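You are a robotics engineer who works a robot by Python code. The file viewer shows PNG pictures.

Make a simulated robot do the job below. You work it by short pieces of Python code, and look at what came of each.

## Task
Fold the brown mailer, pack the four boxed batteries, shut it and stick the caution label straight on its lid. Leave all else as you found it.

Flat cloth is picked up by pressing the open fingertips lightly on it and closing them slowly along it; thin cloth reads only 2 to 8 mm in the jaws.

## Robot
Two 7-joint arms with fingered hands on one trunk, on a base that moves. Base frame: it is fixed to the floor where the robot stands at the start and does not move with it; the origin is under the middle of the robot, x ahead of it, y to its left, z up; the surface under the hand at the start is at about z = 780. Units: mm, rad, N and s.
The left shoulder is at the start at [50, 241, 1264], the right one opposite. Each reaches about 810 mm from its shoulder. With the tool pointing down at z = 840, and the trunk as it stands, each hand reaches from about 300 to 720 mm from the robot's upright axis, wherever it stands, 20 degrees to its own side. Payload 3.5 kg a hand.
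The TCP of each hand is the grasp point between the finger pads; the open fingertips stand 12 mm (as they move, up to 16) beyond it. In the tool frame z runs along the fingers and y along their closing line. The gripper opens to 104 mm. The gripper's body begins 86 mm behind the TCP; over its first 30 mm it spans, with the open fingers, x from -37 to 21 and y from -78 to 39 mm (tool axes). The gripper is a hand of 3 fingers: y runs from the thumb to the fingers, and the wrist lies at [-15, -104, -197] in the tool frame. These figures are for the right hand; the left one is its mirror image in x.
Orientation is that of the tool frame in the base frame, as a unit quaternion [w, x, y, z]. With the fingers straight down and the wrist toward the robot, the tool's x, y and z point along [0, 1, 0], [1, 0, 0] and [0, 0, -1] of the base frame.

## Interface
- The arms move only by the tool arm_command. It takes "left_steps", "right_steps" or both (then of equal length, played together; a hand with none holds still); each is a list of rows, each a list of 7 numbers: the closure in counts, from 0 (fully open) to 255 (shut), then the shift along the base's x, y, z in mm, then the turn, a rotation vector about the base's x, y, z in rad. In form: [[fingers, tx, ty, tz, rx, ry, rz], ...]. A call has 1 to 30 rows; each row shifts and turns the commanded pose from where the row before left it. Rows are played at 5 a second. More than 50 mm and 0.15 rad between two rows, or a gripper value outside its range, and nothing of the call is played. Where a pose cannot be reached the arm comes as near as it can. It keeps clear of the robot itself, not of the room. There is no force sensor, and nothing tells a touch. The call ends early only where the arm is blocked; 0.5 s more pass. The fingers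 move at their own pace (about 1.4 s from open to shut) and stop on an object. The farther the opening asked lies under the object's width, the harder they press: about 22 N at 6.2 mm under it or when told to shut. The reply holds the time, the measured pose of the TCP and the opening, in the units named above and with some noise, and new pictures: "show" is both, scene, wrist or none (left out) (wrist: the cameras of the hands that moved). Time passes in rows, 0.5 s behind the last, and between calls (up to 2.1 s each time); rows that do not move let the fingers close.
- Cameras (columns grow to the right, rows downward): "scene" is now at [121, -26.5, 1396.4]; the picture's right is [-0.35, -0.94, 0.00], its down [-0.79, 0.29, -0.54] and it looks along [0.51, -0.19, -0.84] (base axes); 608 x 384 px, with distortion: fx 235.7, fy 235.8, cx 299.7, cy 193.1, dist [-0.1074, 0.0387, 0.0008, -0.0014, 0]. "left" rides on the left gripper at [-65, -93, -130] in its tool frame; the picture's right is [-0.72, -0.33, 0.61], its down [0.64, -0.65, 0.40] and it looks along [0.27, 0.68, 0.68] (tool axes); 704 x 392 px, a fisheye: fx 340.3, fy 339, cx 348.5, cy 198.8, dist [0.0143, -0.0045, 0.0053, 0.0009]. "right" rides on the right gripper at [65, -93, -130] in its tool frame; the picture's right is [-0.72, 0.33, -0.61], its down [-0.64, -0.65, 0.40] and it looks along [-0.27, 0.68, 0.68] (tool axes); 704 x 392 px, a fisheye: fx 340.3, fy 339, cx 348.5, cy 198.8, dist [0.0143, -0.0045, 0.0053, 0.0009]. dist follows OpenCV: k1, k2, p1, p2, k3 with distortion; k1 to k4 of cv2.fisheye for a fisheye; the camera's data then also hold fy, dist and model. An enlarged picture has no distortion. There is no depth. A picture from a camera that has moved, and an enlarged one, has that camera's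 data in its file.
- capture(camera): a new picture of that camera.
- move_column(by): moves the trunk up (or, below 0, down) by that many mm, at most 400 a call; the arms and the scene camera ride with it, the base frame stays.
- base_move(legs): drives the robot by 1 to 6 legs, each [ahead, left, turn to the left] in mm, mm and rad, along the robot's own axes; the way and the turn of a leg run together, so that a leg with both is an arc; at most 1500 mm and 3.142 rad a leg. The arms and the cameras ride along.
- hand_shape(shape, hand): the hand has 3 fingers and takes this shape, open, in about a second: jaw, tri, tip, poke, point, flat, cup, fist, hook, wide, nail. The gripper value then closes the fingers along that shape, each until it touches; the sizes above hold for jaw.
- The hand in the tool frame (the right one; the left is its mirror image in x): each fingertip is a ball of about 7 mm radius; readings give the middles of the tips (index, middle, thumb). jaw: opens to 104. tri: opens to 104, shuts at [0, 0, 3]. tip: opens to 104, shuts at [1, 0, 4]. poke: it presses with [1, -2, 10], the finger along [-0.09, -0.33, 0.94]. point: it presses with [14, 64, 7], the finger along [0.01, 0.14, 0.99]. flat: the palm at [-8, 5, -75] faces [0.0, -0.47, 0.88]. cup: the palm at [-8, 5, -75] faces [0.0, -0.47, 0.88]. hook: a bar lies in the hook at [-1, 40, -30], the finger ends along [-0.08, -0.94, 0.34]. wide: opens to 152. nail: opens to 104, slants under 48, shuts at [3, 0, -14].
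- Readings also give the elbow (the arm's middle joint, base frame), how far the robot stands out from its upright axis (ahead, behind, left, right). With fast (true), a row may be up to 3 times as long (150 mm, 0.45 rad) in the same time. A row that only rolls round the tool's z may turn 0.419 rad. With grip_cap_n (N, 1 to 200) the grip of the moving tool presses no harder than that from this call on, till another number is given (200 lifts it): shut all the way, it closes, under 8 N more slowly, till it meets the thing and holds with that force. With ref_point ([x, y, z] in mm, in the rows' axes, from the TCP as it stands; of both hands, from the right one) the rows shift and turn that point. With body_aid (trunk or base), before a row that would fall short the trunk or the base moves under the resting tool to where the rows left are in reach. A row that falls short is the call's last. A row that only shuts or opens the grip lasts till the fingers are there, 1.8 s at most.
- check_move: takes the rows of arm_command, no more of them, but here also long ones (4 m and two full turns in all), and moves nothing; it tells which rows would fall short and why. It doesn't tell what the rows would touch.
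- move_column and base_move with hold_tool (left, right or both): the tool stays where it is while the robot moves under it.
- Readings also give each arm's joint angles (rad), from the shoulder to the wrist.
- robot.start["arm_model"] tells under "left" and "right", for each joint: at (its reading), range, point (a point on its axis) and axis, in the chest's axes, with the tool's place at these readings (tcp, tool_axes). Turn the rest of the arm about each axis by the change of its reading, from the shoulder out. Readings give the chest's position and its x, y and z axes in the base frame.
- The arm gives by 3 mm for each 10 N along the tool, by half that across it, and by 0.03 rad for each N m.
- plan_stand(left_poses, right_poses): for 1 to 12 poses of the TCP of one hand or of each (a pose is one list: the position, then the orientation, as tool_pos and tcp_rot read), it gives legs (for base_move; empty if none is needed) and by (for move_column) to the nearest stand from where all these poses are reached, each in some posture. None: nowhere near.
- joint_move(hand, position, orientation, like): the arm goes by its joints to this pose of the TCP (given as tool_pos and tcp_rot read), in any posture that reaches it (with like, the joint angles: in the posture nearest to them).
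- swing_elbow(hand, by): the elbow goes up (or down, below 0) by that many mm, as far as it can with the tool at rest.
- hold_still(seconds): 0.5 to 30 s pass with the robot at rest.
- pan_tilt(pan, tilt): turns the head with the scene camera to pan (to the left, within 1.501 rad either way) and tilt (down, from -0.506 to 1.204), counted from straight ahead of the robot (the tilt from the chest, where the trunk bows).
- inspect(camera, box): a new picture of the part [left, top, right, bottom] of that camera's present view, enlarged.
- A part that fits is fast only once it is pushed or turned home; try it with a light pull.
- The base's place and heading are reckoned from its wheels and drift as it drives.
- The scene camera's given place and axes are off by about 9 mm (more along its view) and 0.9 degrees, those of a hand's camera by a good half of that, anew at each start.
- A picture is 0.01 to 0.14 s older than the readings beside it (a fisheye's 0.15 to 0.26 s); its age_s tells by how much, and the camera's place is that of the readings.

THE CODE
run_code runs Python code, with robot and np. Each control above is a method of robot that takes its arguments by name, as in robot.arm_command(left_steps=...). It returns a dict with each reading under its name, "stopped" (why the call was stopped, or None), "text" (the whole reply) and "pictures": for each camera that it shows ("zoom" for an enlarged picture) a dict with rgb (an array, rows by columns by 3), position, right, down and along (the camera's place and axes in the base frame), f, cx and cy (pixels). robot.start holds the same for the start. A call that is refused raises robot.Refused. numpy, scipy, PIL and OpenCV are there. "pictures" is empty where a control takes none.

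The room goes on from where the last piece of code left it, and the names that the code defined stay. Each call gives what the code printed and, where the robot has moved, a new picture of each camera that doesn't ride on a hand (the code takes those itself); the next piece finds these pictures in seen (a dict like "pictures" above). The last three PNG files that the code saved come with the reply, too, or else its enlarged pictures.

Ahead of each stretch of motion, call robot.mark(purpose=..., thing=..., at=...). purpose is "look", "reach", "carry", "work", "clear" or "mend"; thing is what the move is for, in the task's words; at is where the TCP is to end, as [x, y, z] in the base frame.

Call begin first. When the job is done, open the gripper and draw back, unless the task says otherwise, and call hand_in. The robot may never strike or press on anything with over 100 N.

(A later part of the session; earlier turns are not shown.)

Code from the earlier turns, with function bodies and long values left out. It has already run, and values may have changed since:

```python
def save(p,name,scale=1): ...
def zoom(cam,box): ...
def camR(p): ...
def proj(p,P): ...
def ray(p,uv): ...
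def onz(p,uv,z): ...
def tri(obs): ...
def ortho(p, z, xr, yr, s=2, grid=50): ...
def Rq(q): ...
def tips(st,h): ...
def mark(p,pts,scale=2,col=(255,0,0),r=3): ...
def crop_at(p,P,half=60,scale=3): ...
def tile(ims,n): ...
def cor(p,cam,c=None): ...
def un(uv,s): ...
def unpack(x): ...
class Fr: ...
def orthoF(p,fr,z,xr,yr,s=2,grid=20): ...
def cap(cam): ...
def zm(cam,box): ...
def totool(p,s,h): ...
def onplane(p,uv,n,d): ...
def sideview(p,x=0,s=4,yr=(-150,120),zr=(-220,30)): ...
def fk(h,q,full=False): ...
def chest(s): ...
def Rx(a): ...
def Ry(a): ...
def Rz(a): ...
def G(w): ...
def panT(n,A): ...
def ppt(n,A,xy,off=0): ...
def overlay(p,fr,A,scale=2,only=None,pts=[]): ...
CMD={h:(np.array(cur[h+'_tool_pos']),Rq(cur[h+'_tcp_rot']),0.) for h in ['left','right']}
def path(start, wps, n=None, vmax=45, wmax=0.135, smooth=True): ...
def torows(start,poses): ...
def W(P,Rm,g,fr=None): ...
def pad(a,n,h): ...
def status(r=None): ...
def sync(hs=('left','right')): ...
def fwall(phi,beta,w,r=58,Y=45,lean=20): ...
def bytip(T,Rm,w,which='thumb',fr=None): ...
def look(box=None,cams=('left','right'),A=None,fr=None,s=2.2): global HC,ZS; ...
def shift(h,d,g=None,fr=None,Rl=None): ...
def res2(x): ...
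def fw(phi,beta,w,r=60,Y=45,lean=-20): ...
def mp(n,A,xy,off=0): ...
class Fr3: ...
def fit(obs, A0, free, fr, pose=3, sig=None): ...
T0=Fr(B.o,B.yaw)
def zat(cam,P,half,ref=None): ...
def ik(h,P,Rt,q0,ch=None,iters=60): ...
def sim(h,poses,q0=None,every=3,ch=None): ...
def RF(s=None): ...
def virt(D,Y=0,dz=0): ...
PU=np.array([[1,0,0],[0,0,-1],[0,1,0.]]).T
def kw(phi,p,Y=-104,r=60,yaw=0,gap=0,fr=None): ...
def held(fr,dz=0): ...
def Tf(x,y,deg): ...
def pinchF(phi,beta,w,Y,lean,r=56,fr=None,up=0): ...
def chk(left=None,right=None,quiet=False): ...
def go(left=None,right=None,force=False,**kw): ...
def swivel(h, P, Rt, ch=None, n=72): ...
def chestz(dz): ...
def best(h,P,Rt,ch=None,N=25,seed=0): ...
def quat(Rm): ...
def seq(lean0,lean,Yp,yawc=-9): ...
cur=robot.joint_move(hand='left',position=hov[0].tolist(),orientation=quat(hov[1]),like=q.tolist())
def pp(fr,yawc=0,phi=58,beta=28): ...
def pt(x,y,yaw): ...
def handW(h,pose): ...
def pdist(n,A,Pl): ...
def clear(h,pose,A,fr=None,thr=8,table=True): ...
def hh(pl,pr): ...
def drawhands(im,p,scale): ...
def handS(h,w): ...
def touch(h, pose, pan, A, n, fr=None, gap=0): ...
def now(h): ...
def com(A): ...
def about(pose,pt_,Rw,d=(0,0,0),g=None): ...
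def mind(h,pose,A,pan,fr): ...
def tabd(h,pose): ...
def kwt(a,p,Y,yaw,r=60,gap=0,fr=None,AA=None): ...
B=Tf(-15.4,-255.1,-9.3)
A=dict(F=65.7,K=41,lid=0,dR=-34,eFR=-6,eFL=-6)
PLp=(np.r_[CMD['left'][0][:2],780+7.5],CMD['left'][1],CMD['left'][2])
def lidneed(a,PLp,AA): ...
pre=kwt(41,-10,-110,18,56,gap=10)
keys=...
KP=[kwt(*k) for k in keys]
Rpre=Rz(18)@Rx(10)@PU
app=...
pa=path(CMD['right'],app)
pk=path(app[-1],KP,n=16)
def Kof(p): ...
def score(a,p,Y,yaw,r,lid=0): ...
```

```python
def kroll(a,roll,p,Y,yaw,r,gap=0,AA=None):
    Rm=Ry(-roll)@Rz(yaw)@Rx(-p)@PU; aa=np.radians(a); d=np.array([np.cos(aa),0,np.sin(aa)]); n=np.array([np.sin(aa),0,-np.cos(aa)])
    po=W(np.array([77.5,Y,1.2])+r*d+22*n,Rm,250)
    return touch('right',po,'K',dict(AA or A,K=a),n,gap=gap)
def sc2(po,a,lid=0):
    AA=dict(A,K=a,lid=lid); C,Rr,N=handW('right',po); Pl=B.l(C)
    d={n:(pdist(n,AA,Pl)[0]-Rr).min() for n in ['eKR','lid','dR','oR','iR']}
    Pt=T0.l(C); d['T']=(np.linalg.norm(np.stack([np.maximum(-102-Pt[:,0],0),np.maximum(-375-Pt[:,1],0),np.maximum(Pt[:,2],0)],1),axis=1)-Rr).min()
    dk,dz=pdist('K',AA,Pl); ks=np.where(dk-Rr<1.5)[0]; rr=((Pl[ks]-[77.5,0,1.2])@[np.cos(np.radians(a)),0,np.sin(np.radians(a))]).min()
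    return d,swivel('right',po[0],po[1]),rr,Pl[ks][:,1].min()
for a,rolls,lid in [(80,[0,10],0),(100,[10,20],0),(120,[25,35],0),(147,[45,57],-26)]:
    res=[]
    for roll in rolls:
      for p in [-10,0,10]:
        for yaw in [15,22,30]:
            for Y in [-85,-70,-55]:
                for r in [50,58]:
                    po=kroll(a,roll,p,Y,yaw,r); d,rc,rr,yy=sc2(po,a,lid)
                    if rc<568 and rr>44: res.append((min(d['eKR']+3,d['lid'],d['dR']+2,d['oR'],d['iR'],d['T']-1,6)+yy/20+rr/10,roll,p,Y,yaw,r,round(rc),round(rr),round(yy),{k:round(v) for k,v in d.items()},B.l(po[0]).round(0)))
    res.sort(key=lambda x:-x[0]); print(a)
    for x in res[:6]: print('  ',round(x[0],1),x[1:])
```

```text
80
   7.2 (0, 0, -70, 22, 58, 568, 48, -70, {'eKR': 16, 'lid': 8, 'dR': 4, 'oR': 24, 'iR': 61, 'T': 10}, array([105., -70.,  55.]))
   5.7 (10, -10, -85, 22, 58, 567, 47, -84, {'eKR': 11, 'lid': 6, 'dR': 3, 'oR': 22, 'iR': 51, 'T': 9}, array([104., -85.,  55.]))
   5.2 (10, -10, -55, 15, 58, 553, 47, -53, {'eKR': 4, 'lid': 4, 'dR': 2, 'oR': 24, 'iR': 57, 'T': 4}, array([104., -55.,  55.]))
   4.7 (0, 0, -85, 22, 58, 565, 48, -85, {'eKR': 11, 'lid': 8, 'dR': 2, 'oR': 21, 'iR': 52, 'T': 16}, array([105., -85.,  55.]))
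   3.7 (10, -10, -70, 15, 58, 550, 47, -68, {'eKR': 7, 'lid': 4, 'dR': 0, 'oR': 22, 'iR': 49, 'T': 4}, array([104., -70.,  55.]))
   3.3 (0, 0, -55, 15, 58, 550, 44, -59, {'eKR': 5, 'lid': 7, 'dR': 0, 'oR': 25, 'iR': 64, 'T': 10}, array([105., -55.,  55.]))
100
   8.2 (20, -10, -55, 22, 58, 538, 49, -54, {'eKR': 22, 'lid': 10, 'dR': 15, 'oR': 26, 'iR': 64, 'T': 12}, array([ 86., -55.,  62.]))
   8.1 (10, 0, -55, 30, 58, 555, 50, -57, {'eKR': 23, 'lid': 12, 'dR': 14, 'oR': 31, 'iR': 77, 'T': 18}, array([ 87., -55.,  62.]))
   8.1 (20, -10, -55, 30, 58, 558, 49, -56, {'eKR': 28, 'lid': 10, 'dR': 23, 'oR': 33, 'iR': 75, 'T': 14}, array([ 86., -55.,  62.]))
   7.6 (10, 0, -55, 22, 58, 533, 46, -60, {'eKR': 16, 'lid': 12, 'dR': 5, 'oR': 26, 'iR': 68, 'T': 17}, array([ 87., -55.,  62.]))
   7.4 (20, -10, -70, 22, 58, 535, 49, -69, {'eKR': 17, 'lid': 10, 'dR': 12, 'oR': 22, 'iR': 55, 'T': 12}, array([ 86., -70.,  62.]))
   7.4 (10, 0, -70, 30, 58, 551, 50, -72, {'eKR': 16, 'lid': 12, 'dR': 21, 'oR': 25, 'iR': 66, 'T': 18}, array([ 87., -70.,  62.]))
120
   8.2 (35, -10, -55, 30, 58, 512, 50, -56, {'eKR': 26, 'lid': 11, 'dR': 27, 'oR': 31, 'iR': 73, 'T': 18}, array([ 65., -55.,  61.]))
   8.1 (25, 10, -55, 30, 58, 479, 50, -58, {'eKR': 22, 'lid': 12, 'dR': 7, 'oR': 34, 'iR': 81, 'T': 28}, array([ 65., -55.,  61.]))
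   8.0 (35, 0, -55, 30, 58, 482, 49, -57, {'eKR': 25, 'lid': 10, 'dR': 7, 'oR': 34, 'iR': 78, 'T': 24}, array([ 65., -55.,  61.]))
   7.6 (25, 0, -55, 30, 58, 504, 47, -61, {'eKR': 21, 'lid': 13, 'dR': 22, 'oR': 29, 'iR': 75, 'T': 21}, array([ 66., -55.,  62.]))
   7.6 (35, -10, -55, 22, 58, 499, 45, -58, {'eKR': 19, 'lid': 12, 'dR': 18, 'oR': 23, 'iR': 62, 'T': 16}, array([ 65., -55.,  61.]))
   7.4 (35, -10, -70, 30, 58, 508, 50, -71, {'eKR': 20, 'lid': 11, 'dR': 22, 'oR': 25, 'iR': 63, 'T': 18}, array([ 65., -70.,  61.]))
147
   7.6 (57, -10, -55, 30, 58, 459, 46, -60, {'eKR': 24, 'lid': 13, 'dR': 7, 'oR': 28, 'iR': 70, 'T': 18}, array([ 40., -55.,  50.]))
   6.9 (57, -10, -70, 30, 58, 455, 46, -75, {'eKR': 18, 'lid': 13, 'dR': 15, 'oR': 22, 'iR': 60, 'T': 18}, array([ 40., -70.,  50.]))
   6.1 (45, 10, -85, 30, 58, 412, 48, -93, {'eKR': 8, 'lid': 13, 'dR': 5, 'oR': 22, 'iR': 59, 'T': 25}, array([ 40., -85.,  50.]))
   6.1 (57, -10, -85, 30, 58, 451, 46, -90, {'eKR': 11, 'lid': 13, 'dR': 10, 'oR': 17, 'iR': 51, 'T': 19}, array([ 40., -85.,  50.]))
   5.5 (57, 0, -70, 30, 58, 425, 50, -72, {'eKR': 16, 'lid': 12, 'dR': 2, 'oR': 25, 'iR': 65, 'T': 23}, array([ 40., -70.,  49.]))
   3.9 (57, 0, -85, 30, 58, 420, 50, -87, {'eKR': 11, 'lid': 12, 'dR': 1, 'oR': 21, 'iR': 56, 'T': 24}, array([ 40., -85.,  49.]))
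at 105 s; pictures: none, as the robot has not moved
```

```python
KP=[kwt(41,5,-106,10,62),kwt(55,-3,-104,13,54),kwt(70,-5,-95,15,48),kroll(85,5,-5,-78,21,58),kroll(100,15,-7,-66,26,58),kroll(120,32,-8,-62,30,58),kroll(135,45,-10,-64,30,58),kroll(147,55,-10,-66,30,60)]
Rpre=Rz(10)@Rx(-5)@PU
app=[shift('right',(1,-10,0),G(18)),shift('right',(10,-32,0),G(18)),W((100,-298,5),Rz(3)@Rx(-3)@PU,235),W((132,-235,9),Rz(7)@Rx(-5)@PU,250),W((140,-165,13),Rpre,250),W((141,-118,16),Rpre,250)]
pa=path(CMD['right'],app)
for p in pa: print(B.l(p[0]).round(0),round(p[2]),clear('right',p,A,thr=5),round(swivel('right',p[0],p[1])))
pk=path(app[-1],KP[:6],n=14)
pk2=path(KP[5],KP[6:],n=6)
for p in pk+pk2:
    a=Kof(p); l=lidneed(a,PLp,A); print(B.l(p[0]).round(0),a,l,clear('right',p,dict(A,K=a,lid=l),thr=4),round(swivel('right',p[0],p[1])),hh(PLp,p)[0])
sim('right',pa+pk+pk2); chk(right=pa+pk+pk2)
```

```text
[  42. -278.    1.] 211 [] 465
[  66. -304.    2.] 220 [] 492
[ 110. -291.    6.] 238 [] 530
[ 128. -248.    8.] 247 [] 543
[ 137. -206.   11.] 250 [] 552
[ 140. -162.   13.] 250 [] 560
[ 141. -118.   16.] 250 ['eKR-:thb1 3', 'dR-:thb1 3'] 564
[ 135. -104.   21.] 43.0 0 ['K-:thb1 1', 'lid-:thb1 3', 'eKR-:thb1 -1', 'dR+:thb1 -2', 'TABLE:mid0 4'] 562 137
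[ 127. -104.   24.] 48.0 0 ['K-:thb1 -0', 'eKR-:thb1 -2', 'dR+:thb1 3'] 563 129
[ 120. -104.   29.] 55.0 0 ['K-:thb1 -0', 'eKR-:thb1 -0'] 565 122
[114. -97.  49.] 68.0 0 ['K-:mid0 0', 'lid-:thb1 2', 'eKR-:thb1 4', 'dR-:thb1 -4'] 559 117
[109. -88.  54.] 76.0 0 ['K-:mid0 -0', 'dR-:thb2 -2'] 558 111
[103. -80.  57.] 83.0 0 ['K-:mid0 0'] 558 104
[ 98. -74.  59.] 89.0 0 ['K-:mid0 0'] 556 98
[ 93. -70.  61.] 94.0 0 ['K-:mid0 0'] 552 93
[ 88. -67.  62.] 99.0 0 ['K-:mid0 0'] 548 89
[ 83. -65.  62.] 103.0 0 ['K-:mid0 -0'] 542 85
[ 79. -63.  62.] 108.0 0 ['K-:mid0 0'] 534 81
[ 74. -62.  62.] 112.0 0 ['K-:mid0 -0'] 526 77
[ 70. -61.  62.] 116.0 0 ['K-:mid0 -0'] 518 73
[ 66. -62.  61.] 120.0 0 ['K-:mid0 0'] 510 70
[ 61. -63.  60.] 125.0 0 ['K-:mid0 0'] 501 66
[ 57. -63.  59.] 129.0 0 ['K-:mid0 -0'] 492 63
[ 52. -64.  57.] 134.0 -6 ['K-:mid0 0'] 484 59
[ 48. -64.  55.] 138.0 -12 ['K-:mid0 -0'] 475 55
[ 43. -65.  53.] 143.0 -18 ['K-:mid0 0'] 466 52
[ 38. -66.  51.] 147.0 -24 ['K-:mid0 -0'] 457 47
0 [ 0.23  0.64 -0.3   1.5   1.57 -1.14  1.71] err 0.001 reach 464
3 [ 0.73  0.46 -0.48  0.95  1.5  -1.36  1.52] err 0.000 reach 542
6 [ 0.91  0.19 -0.59  0.72  1.4  -1.28  1.56] err 0.000 reach 563
9 [ 0.88  0.16 -0.54  0.71  1.49 -1.33  1.46] err 0.000 reach 564
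12 [ 0.89  0.15 -0.57  0.79  1.49 -1.38  1.44] err 0.001 reach 558
15 [ 0.87  0.15 -0.6   0.9   1.45 -1.35  1.36] err 0.001 reach 548
18 [ 0.8   0.2  -0.63  1.09  1.37 -1.28  1.33] err 0.000 reach 526
21 [ 0.73  0.25 -0.66  1.27  1.29 -1.19  1.29] err 0.000 reach 501
24 [ 0.64  0.3  -0.67  1.44  1.2  -1.07  1.24] err 0.000 reach 474
26 [ 0.57  0.33 -0.69  1.54  1.11 -0.98  1.22] err 0.000 reach 457
27 rows: ['every row is in reach']
at 105 s; pictures: scene
```

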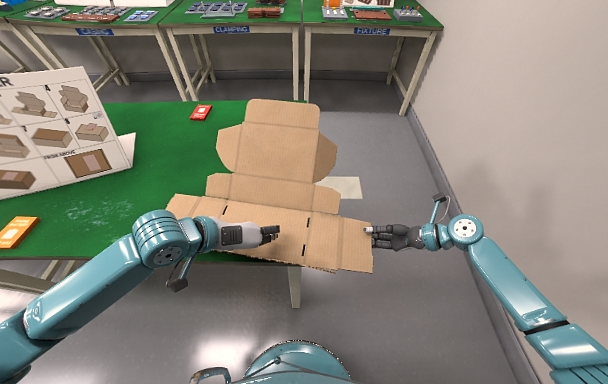

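```python
KP[:4]=[kwt(41,3,-110,10,57),kwt(55,-2,-106,13,47),kwt(70,-7,-98,15,42),kroll(85,5,-7,-80,20,54)]
app[-1]=W((137,-120,12),Rz(10)@Rx(-3)@PU,250); app[-2]=W((138,-168,10),Rz(9)@Rx(-4)@PU,250)
pa=path(CMD['right'],app)
for p in pa: print(B.l(p[0]).round(0),round(p[2]),clear('right',p,A,thr=5),round(swivel('right',p[0],p[1])))
pk=path(app[-1],KP[:6],n=14)
for p in pk:
    a=Kof(p); l=lidneed(a,PLp,A); print(B.l(p[0]).round(0),a,l,clear('right',p,dict(A,K=a,lid=l),thr=5),round(swivel('right',p[0],p[1])),hh(PLp,p)[0])
chk(right=pa+pk+pk2)
```

```text
[  42. -278.    1.] 212 [] 465
[  65. -304.    2.] 220 [] 491
[ 109. -292.    6.] 238 [] 529
[ 128. -250.    8.] 247 [] 542
[ 136. -207.    9.] 250 [] 552
[ 138. -163.   10.] 250 [] 559
[ 137. -120.   12.] 250 ['eKR-:thb2 2'] 565
[ 129. -108.   19.] 44.0 0 ['K-:thb1 -0', 'eKR-:thb2 -4', 'TABLE:mid0 4'] 561 132
[ 118. -107.   22.] 53.0 0 ['K-:thb1 -0', 'eKR-:thb2 -2', 'TABLE:idx0 4'] 561 122
[ 114. -102.   33.] 62.0 0 ['K-:thb1 0', 'eKR-:thb1 1'] 563 117
[110. -97.  47.] 72.0 0 ['K-:mid0 0', 'dR-:thb1 2'] 563 113
[105. -87.  51.] 80.0 0 ['K-:mid0 0'] 562 106
[100. -79.  54.] 86.0 0 ['K-:mid0 -0'] 560 100
[ 95. -73.  57.] 91.0 0 ['K-:mid0 -0'] 556 95
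[ 91. -69.  60.] 96.0 0 ['K-:mid0 0'] 552 92
[ 87. -66.  62.] 100.0 0 ['K-:mid0 0'] 548 88
[ 83. -64.  62.] 104.0 0 ['K-:mid0 0'] 541 84
[ 79. -63.  62.] 108.0 0 ['K-:mid0 0'] 534 81
[ 74. -62.  62.] 112.0 0 ['K-:mid0 0'] 526 77
[ 70. -61.  62.] 116.0 0 ['K-:mid0 -0'] 518 73
[ 66. -62.  61.] 120.0 0 ['K-:mid0 0'] 510 70
27 rows: ['every row is in reach']
at 105 s; pictures: scene
```

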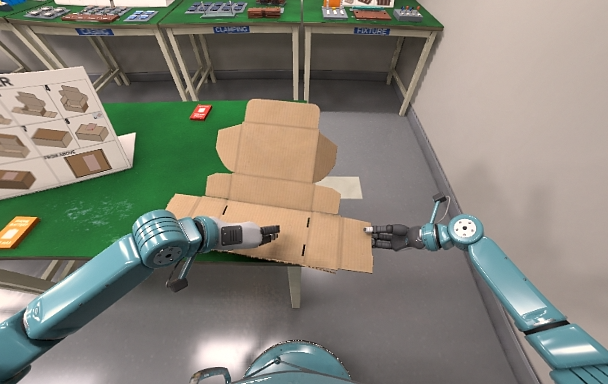

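```python
robot.mark(purpose='work',thing='mailer: hold its base down on the table',at=PLp[0].round().tolist())
l0=CMD['left']
Lp=[(np.r_[l0[0][:2],780+z],l0[1],l0[2]) for z in (28,16,10,7.5,7.5)]
r0=CMD['right']
go(left=Lp,right=[r0,r0,r0,r0,(r0[0],r0[1],G(18))])
robot.mark(purpose='reach',thing='mailer: outside of the back wall',at=app[-1][0].round().tolist())
go(right=pa)
look([130,80,430,300],['left','right'],A,B)
```

```text
left B [-36.2   9.9  13.7] err [ 0.3 -0.9  6.2] rot [-0.5 -0.5 -0. ] open 93.9 q [ 0.32  0.68 -0.74  2.09  0.65 -0.87 -0.79]
   tips [[-26.6, -44.6, 8.5], [-12.4, -40.0, 16.4], [-48.4, 64.1, 8.8]]
right B [  39.7 -270.2    1.3] err [-1.1 -2.2  0.1] rot [ 0.1 -0.1  0.1] open 18.5 q [ 0.23  0.62 -0.31  1.51  1.55 -1.13  1.73]
   tips [[45.8, -267.1, -14.8], [28.9, -266.5, -15.0], [39.5, -267.1, 18.9]]
left B [-36.1   9.6  13.7] err [ 0.4 -1.2  6.2] rot [-0.5 -0.5 -0. ] open 95.6 q [ 0.32  0.68 -0.74  2.09  0.65 -0.87 -0.79]
   tips [[-26.5, -44.9, 8.5], [-12.3, -40.3, 16.4], [-48.3, 63.8, 8.8]]
right B [ 134.8 -120.1   13.5] err [-2.2 -0.1  1.5] rot [-0.1 -0.1  0.1] open 1.0 q [ 0.89  0.18 -0.55  0.71  1.39 -1.3   1.52]
   tips [[141.3, -115.1, 4.3], [123.2, -118.8, 5.3], [133.6, -117.3, 22.4]]
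at 110 s; pictures: scene, a.png, b.png, c.png
```

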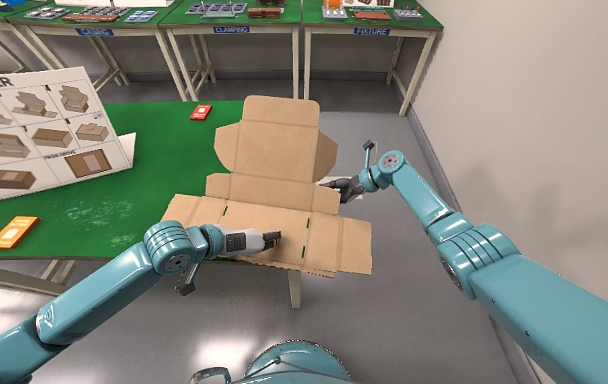

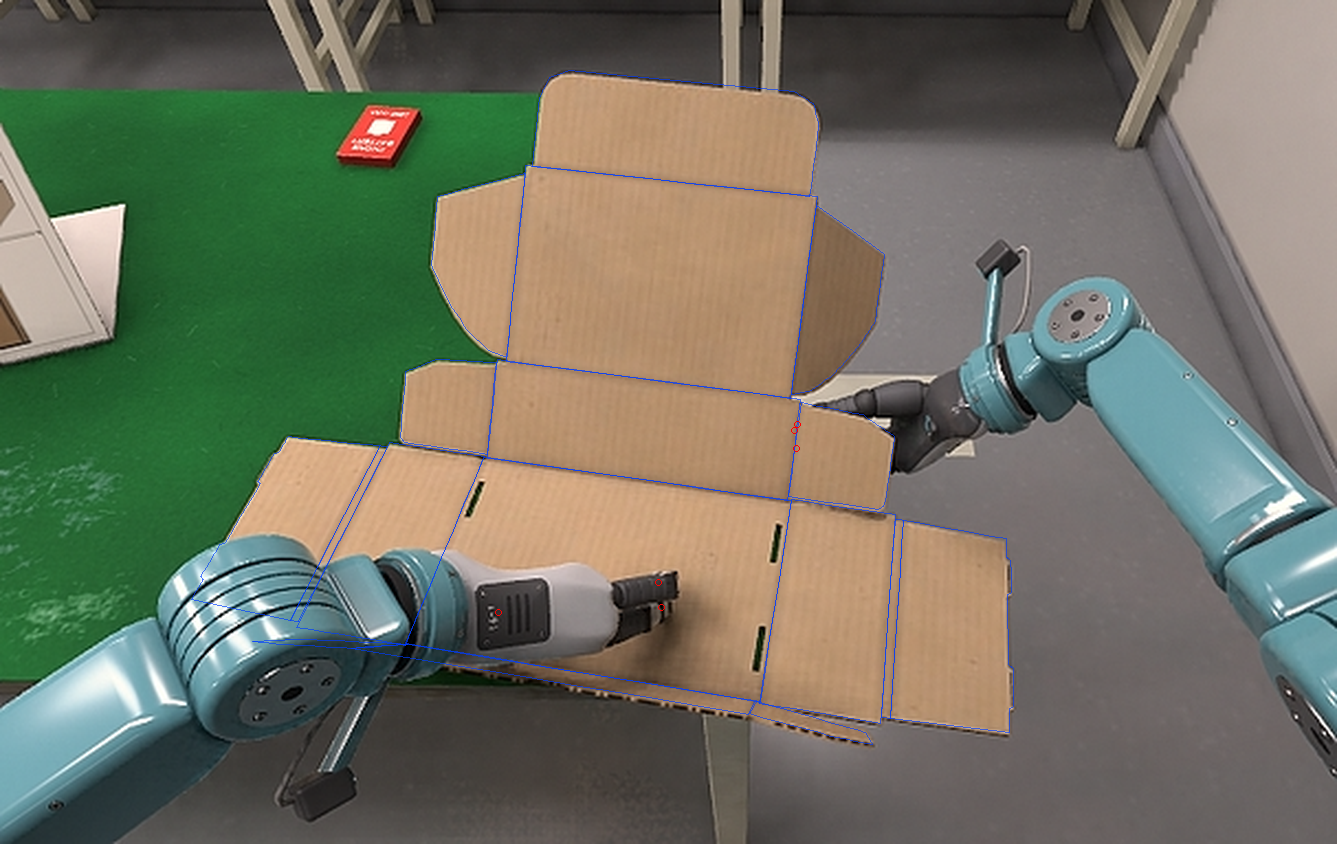

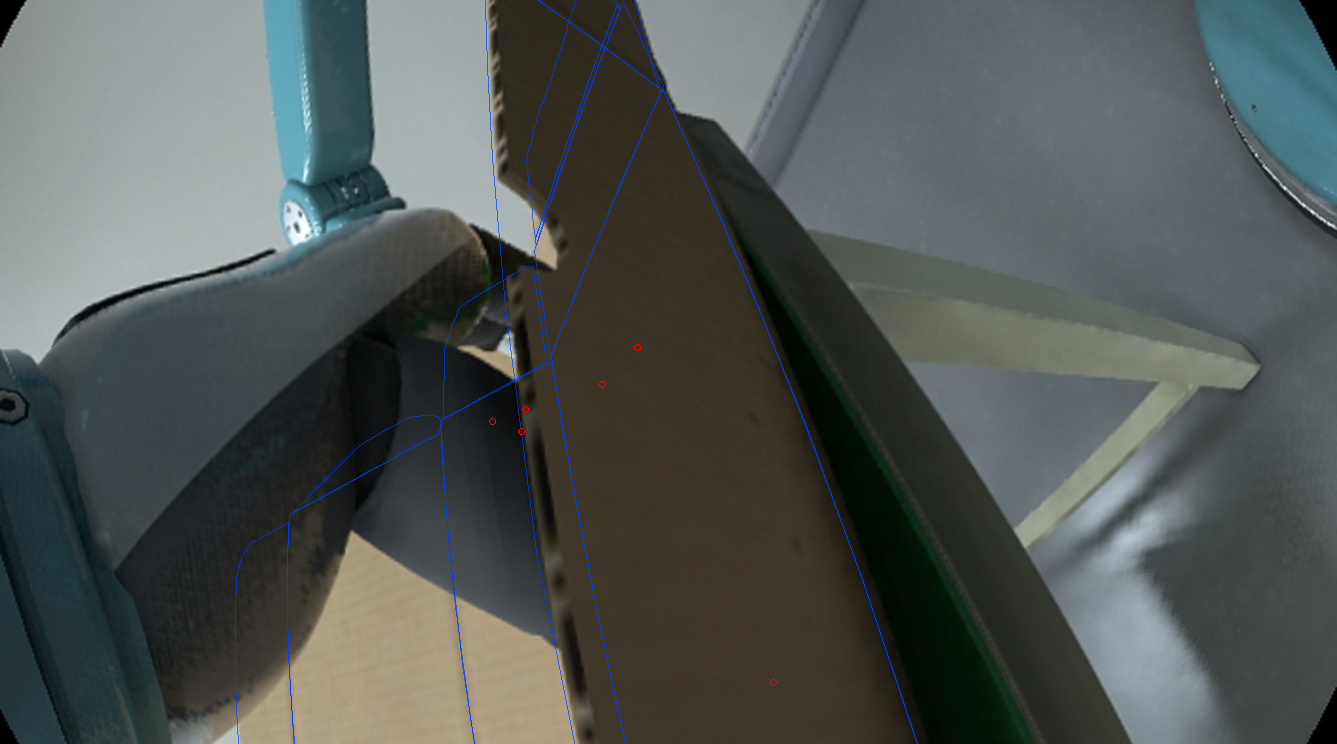

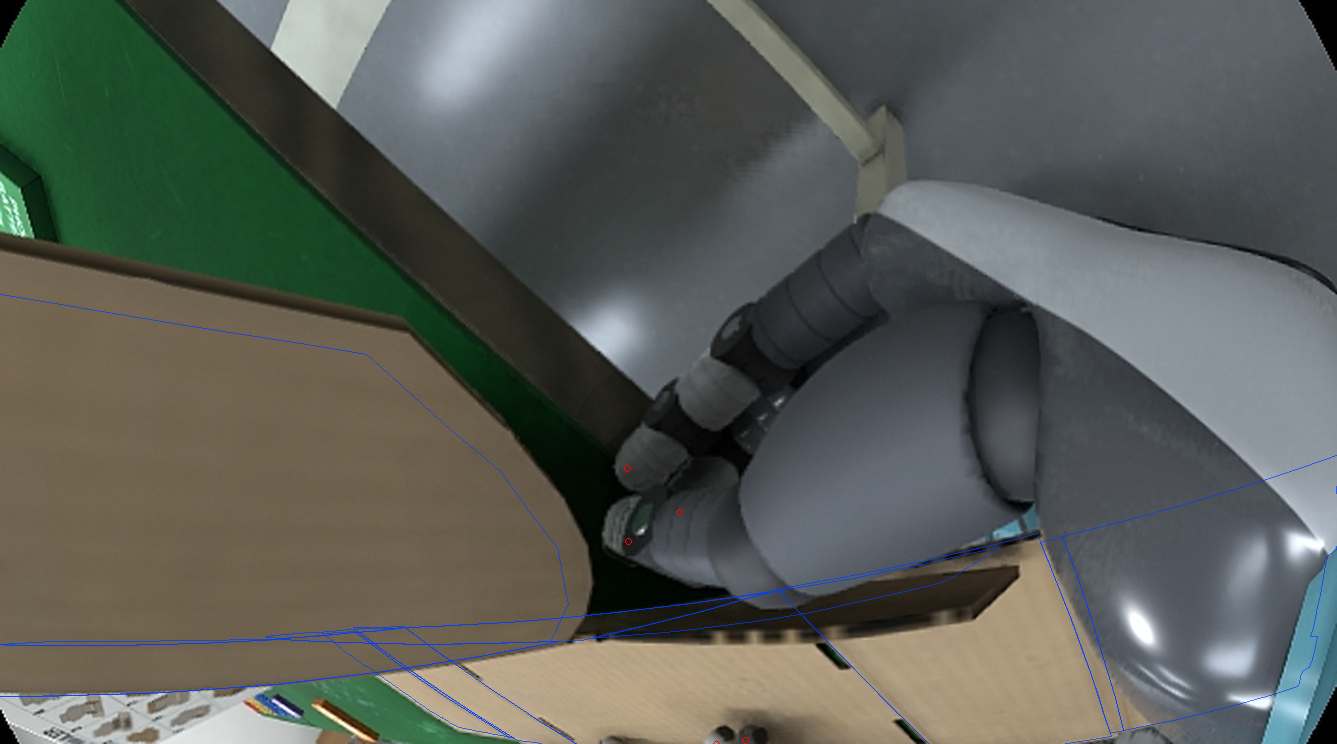

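```python
robot.mark(purpose='work',thing='mailer: fold the back wall up and crease it',at=KP[-1][0].round().tolist())
pk=path(app[-1],KP[:6],n=13)
go(right=pk)
A['K']=120
look([130,80,430,300],['left','right'],A,B)
```

```text
left B [-36.3   9.5  13.6] err [ 0.2 -1.3  6.1] rot [-0.3 -0.5  0.2] open 96.7 q [ 0.32  0.68 -0.74  2.09  0.65 -0.87 -0.78]
   tips [[-26.5, -44.9, 8.3], [-12.3, -40.3, 16.1], [-47.1, 62.3, 10.3]]
right B [ 64.9 -61.8  61. ] err [-0.8  0.2 -0.3] rot [ 0.1 -0.2 -0.1] open 1.0 q [ 0.76  0.23 -0.65  1.21  1.32 -1.23  1.3 ]
   tips [[72.3, -53.4, 55.9], [58.3, -63.0, 48.1], [58.9, -61.1, 68.3]]
at 113 s; pictures: scene, a.png, b.png, c.png
```

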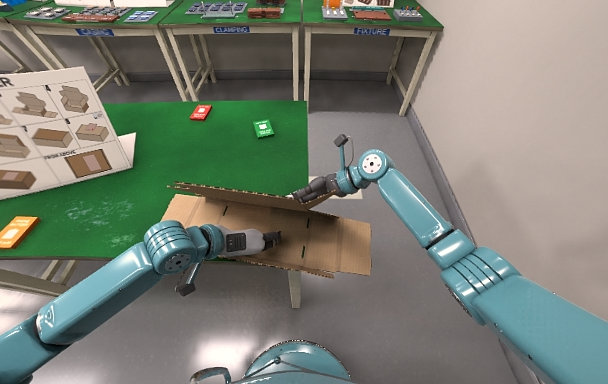

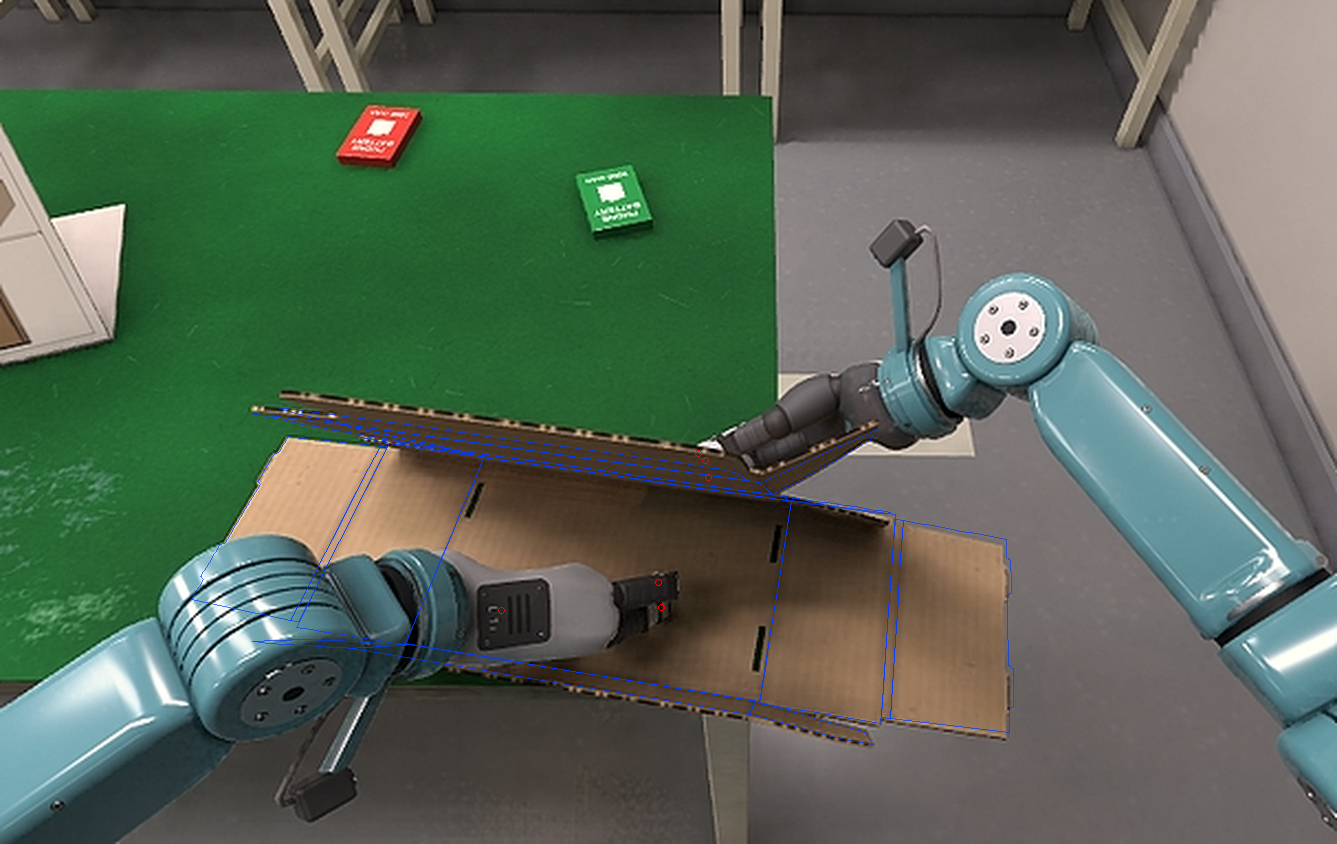

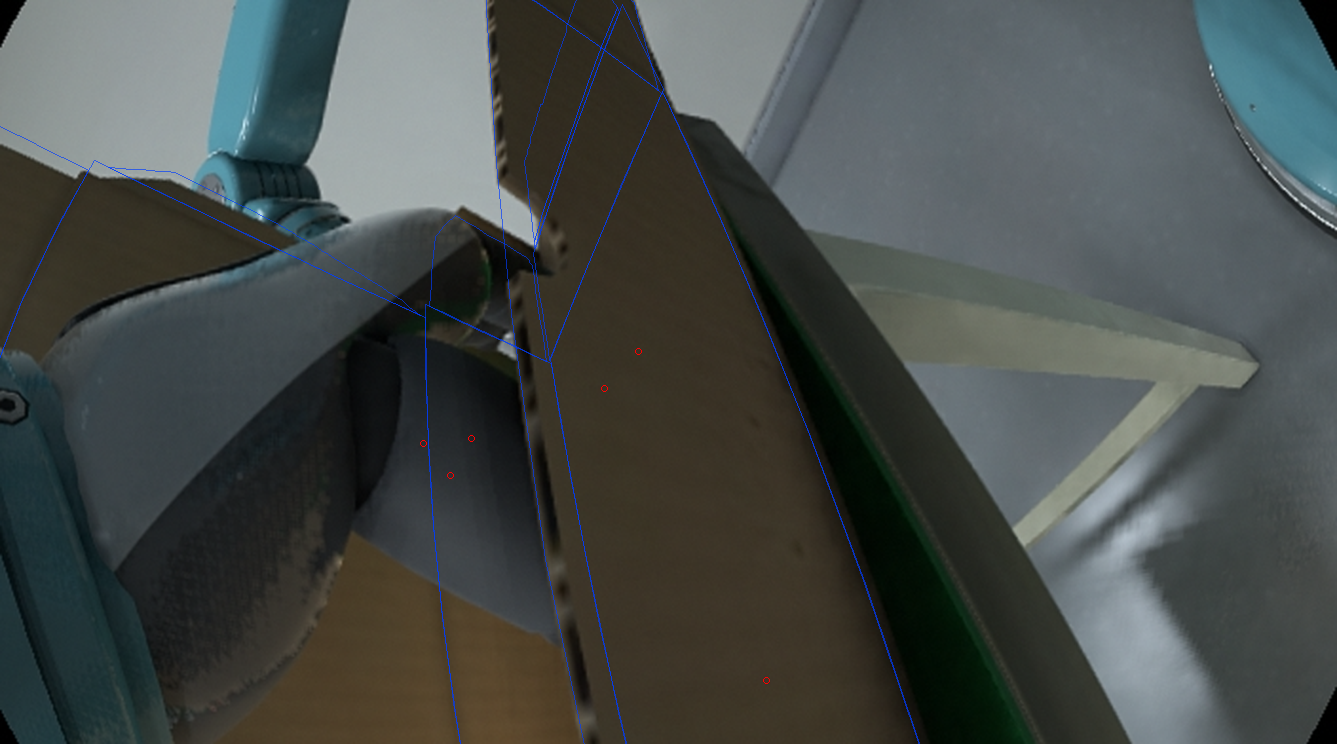

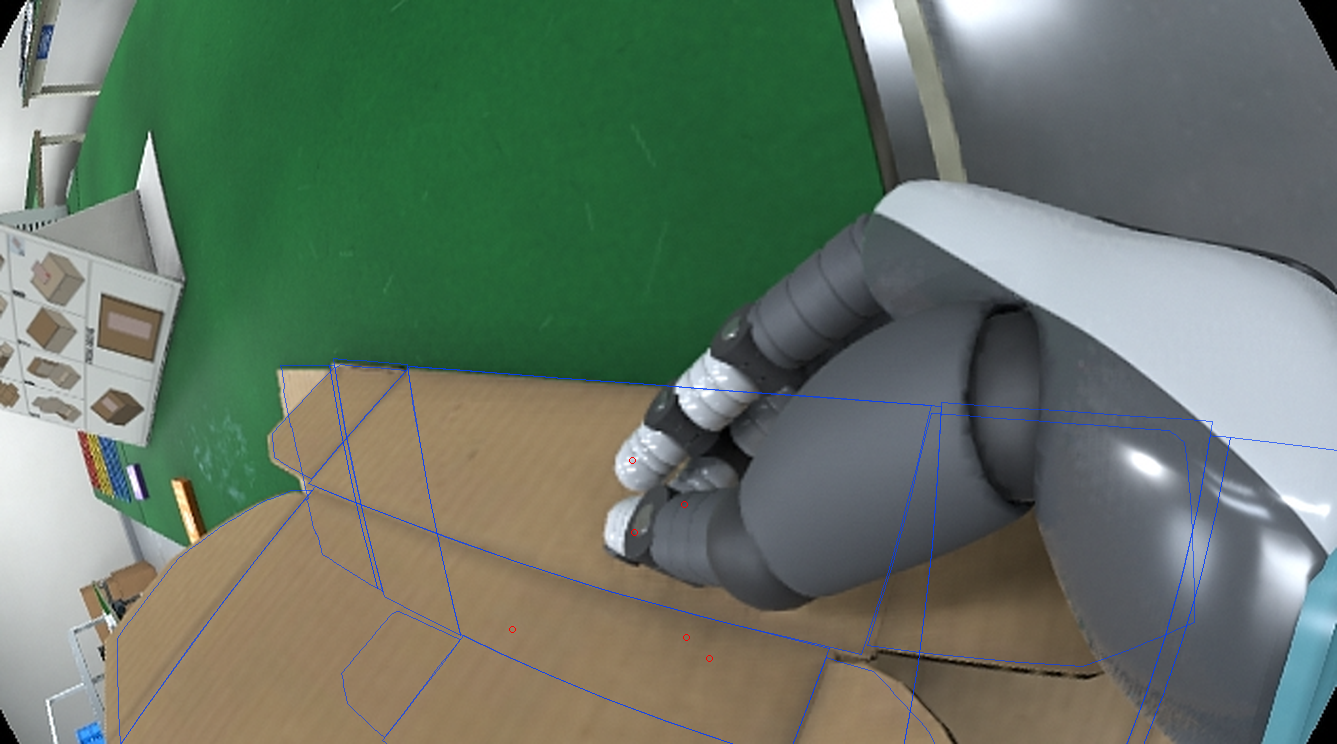

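```python
go(right=pk2)
A['K']=147;A['lid']=-24
look([130,80,430,300],['left','right'],A,B)
```

```text
left B [-36.7  10.2  15.1] err [-0.2 -0.6  7.6] rot [-0.2 -0.5  0. ] open 95.0 q [ 0.32  0.68 -0.74  2.09  0.65 -0.87 -0.78]
   tips [[-26.7, -43.3, 10.2], [-12.8, -39.6, 17.6], [-49.0, 63.2, 10.7]]
right B [ 44.1 -64.8  57.9] err [5.8 1.2 6.9] rot [ 0.8 -0.9 -0.3] open 1.7 q [ 0.58  0.32 -0.67  1.54  1.11 -0.98  1.21]
   tips [[52.8, -56.1, 56.3], [44.8, -64.0, 42.2], [35.7, -64.4, 62.3]]
at 115 s; pictures: scene, a.png, b.png, c.png
```

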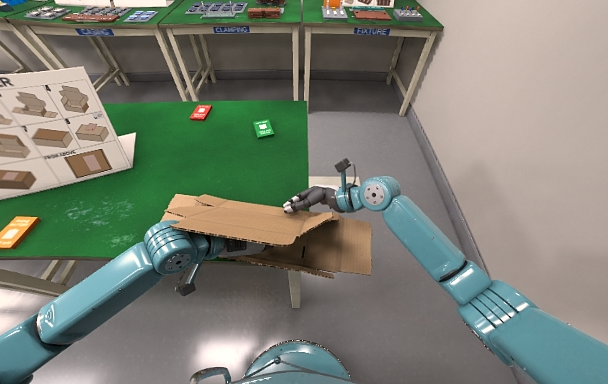

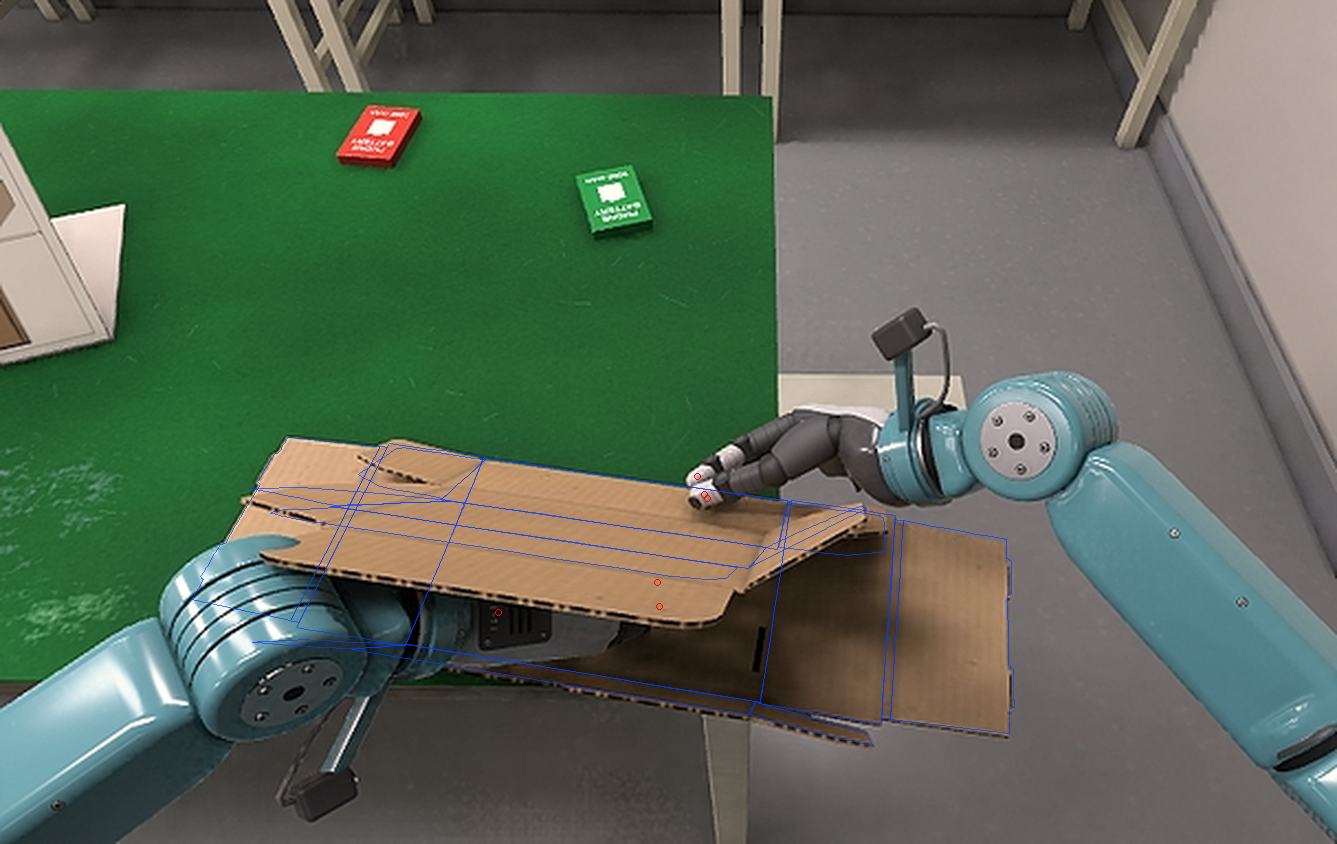

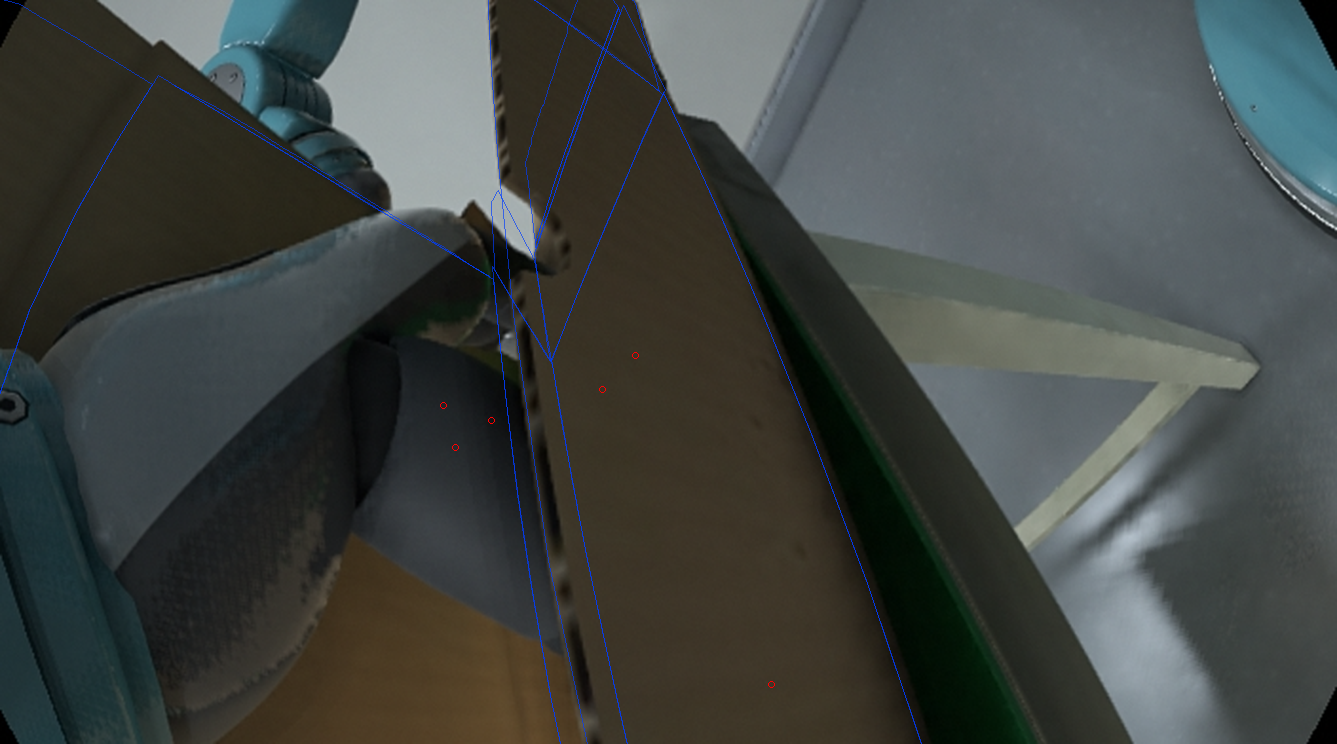

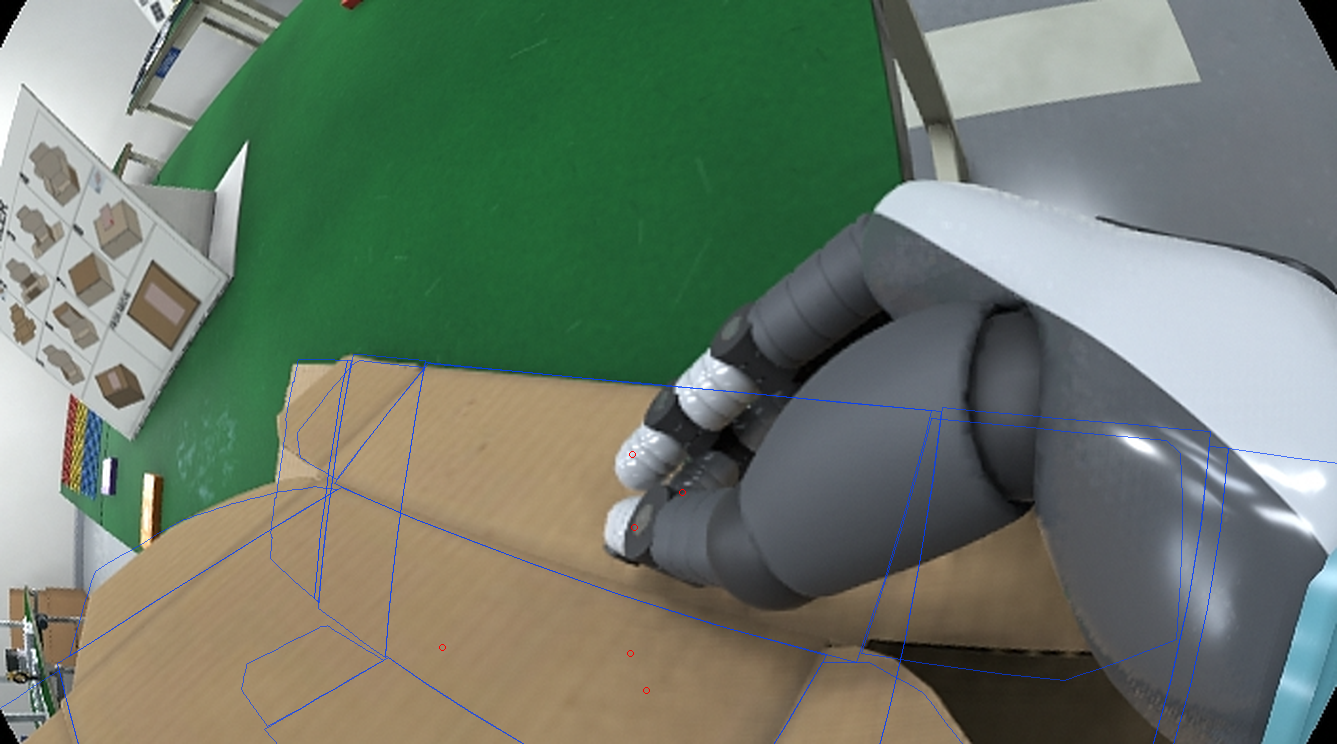

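```python
obs=[(HC['right'],1.9,'eKR',(153,-119.5),(866,642)),(HC['right'],1.9,'lid',(155.5,-111.5),(828,647)),(ZS,2.2,'lid',(305,-111.5),(741,592)),(HC['left'],1.9,'lid',(305,-111.5),(162,41)),(ZS,2.2,'eKL',(150,167),(390,472)),(ZS,2.2,'eKL',(137,192),(358,457)),(ZS,2.2,'eKL',(153,119.5),(432,484)),(ZS,2.2,'iR',(-71.5,-283),(1008,738)),(ZS,2.2,'iL',(71.5,283),(287,437))]
f_,A_=fit(obs,A,['K','lid','eKL','eKR'],B)
save(overlay(ZS,f_,A_,2.2),'a.png'); save(overlay(HC['right'],f_,A_,1.9),'c.png')
print(clear('left',now('left'),A_,f_,thr=15)); print(clear('right',now('right'),A_,f_,thr=15))
print(cur['text'])
```

```text
res [2.8 2.7 1.  1.2 7.6 0.6 7.3 0.7 1.2]
pose in T [ -17.  -254.5    0. ] yaw -9.6 pitch,roll [0. 0.] {'F': 65.7, 'K': 138.7, 'lid': -8.0, 'dR': -34.0, 'eFR': -6.0, 'eFL': -6.0, 'eKL': -4.1, 'eKR': 0.0}
['base+:thb0 2', 'F+:thb3 10', 'lid+:wrist0 1', 'tuck+:wristE -15', 'TABLE:thb0 4']
['K-:mid0 3', 'lid-:thb0 12']
time_s: 114.7
left_tool_pos: [220.6, -692.3, 795.1]
left_tcp_rot: [0.033, 0.963, -0.067, 0.261]
left_opening: 95.0
left_shape: jaw
left_fingertips: [[-5.7, 54.2, 4.1], [10.4, 54.1, 5.0], [-1.0, -54.5, 2.7]]
left_joint angles: [0.321, 0.681, -0.744, 2.091, 0.651, -0.871, -0.785]
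left_elbow: [12.5, -332.0, 953.0]
right_tool_pos: [267.4, -792.1, 837.9]
right_tcp_rot: [-0.546, 0.721, 0.36, 0.229]
right_opening: 1.7
right_shape: jaw
right_fingertips: [[7.3, 9.0, 4.3], [-10.6, 10.4, 5.1], [-0.7, -9.1, 2.5]]
right_joint angles: [0.579, 0.323, -0.67, 1.536, 1.108, -0.981, 1.211]
right_elbow: [-75.6, -1064.4, 939.4]
right joints allow a turn about the tool's z of: [1.571, -1.571]
trunk travel left (down, up): [-289.0, 465.0]
robot x, y, heading: [-210.0, -705.0, -0.221]
stands out: [549.0, 240.0, 490.0, 393.0]
chest position: [-164.0, -716.2, 1196.4]
chest axes: [[0.966, -0.2202, -0.1352], [0.2223, 0.975, 0.0], [0.1318, -0.03, 0.9908]]
head pan, tilt: [-0.002, 0.948]
at 115 s; pictures: a.png, c.png
```

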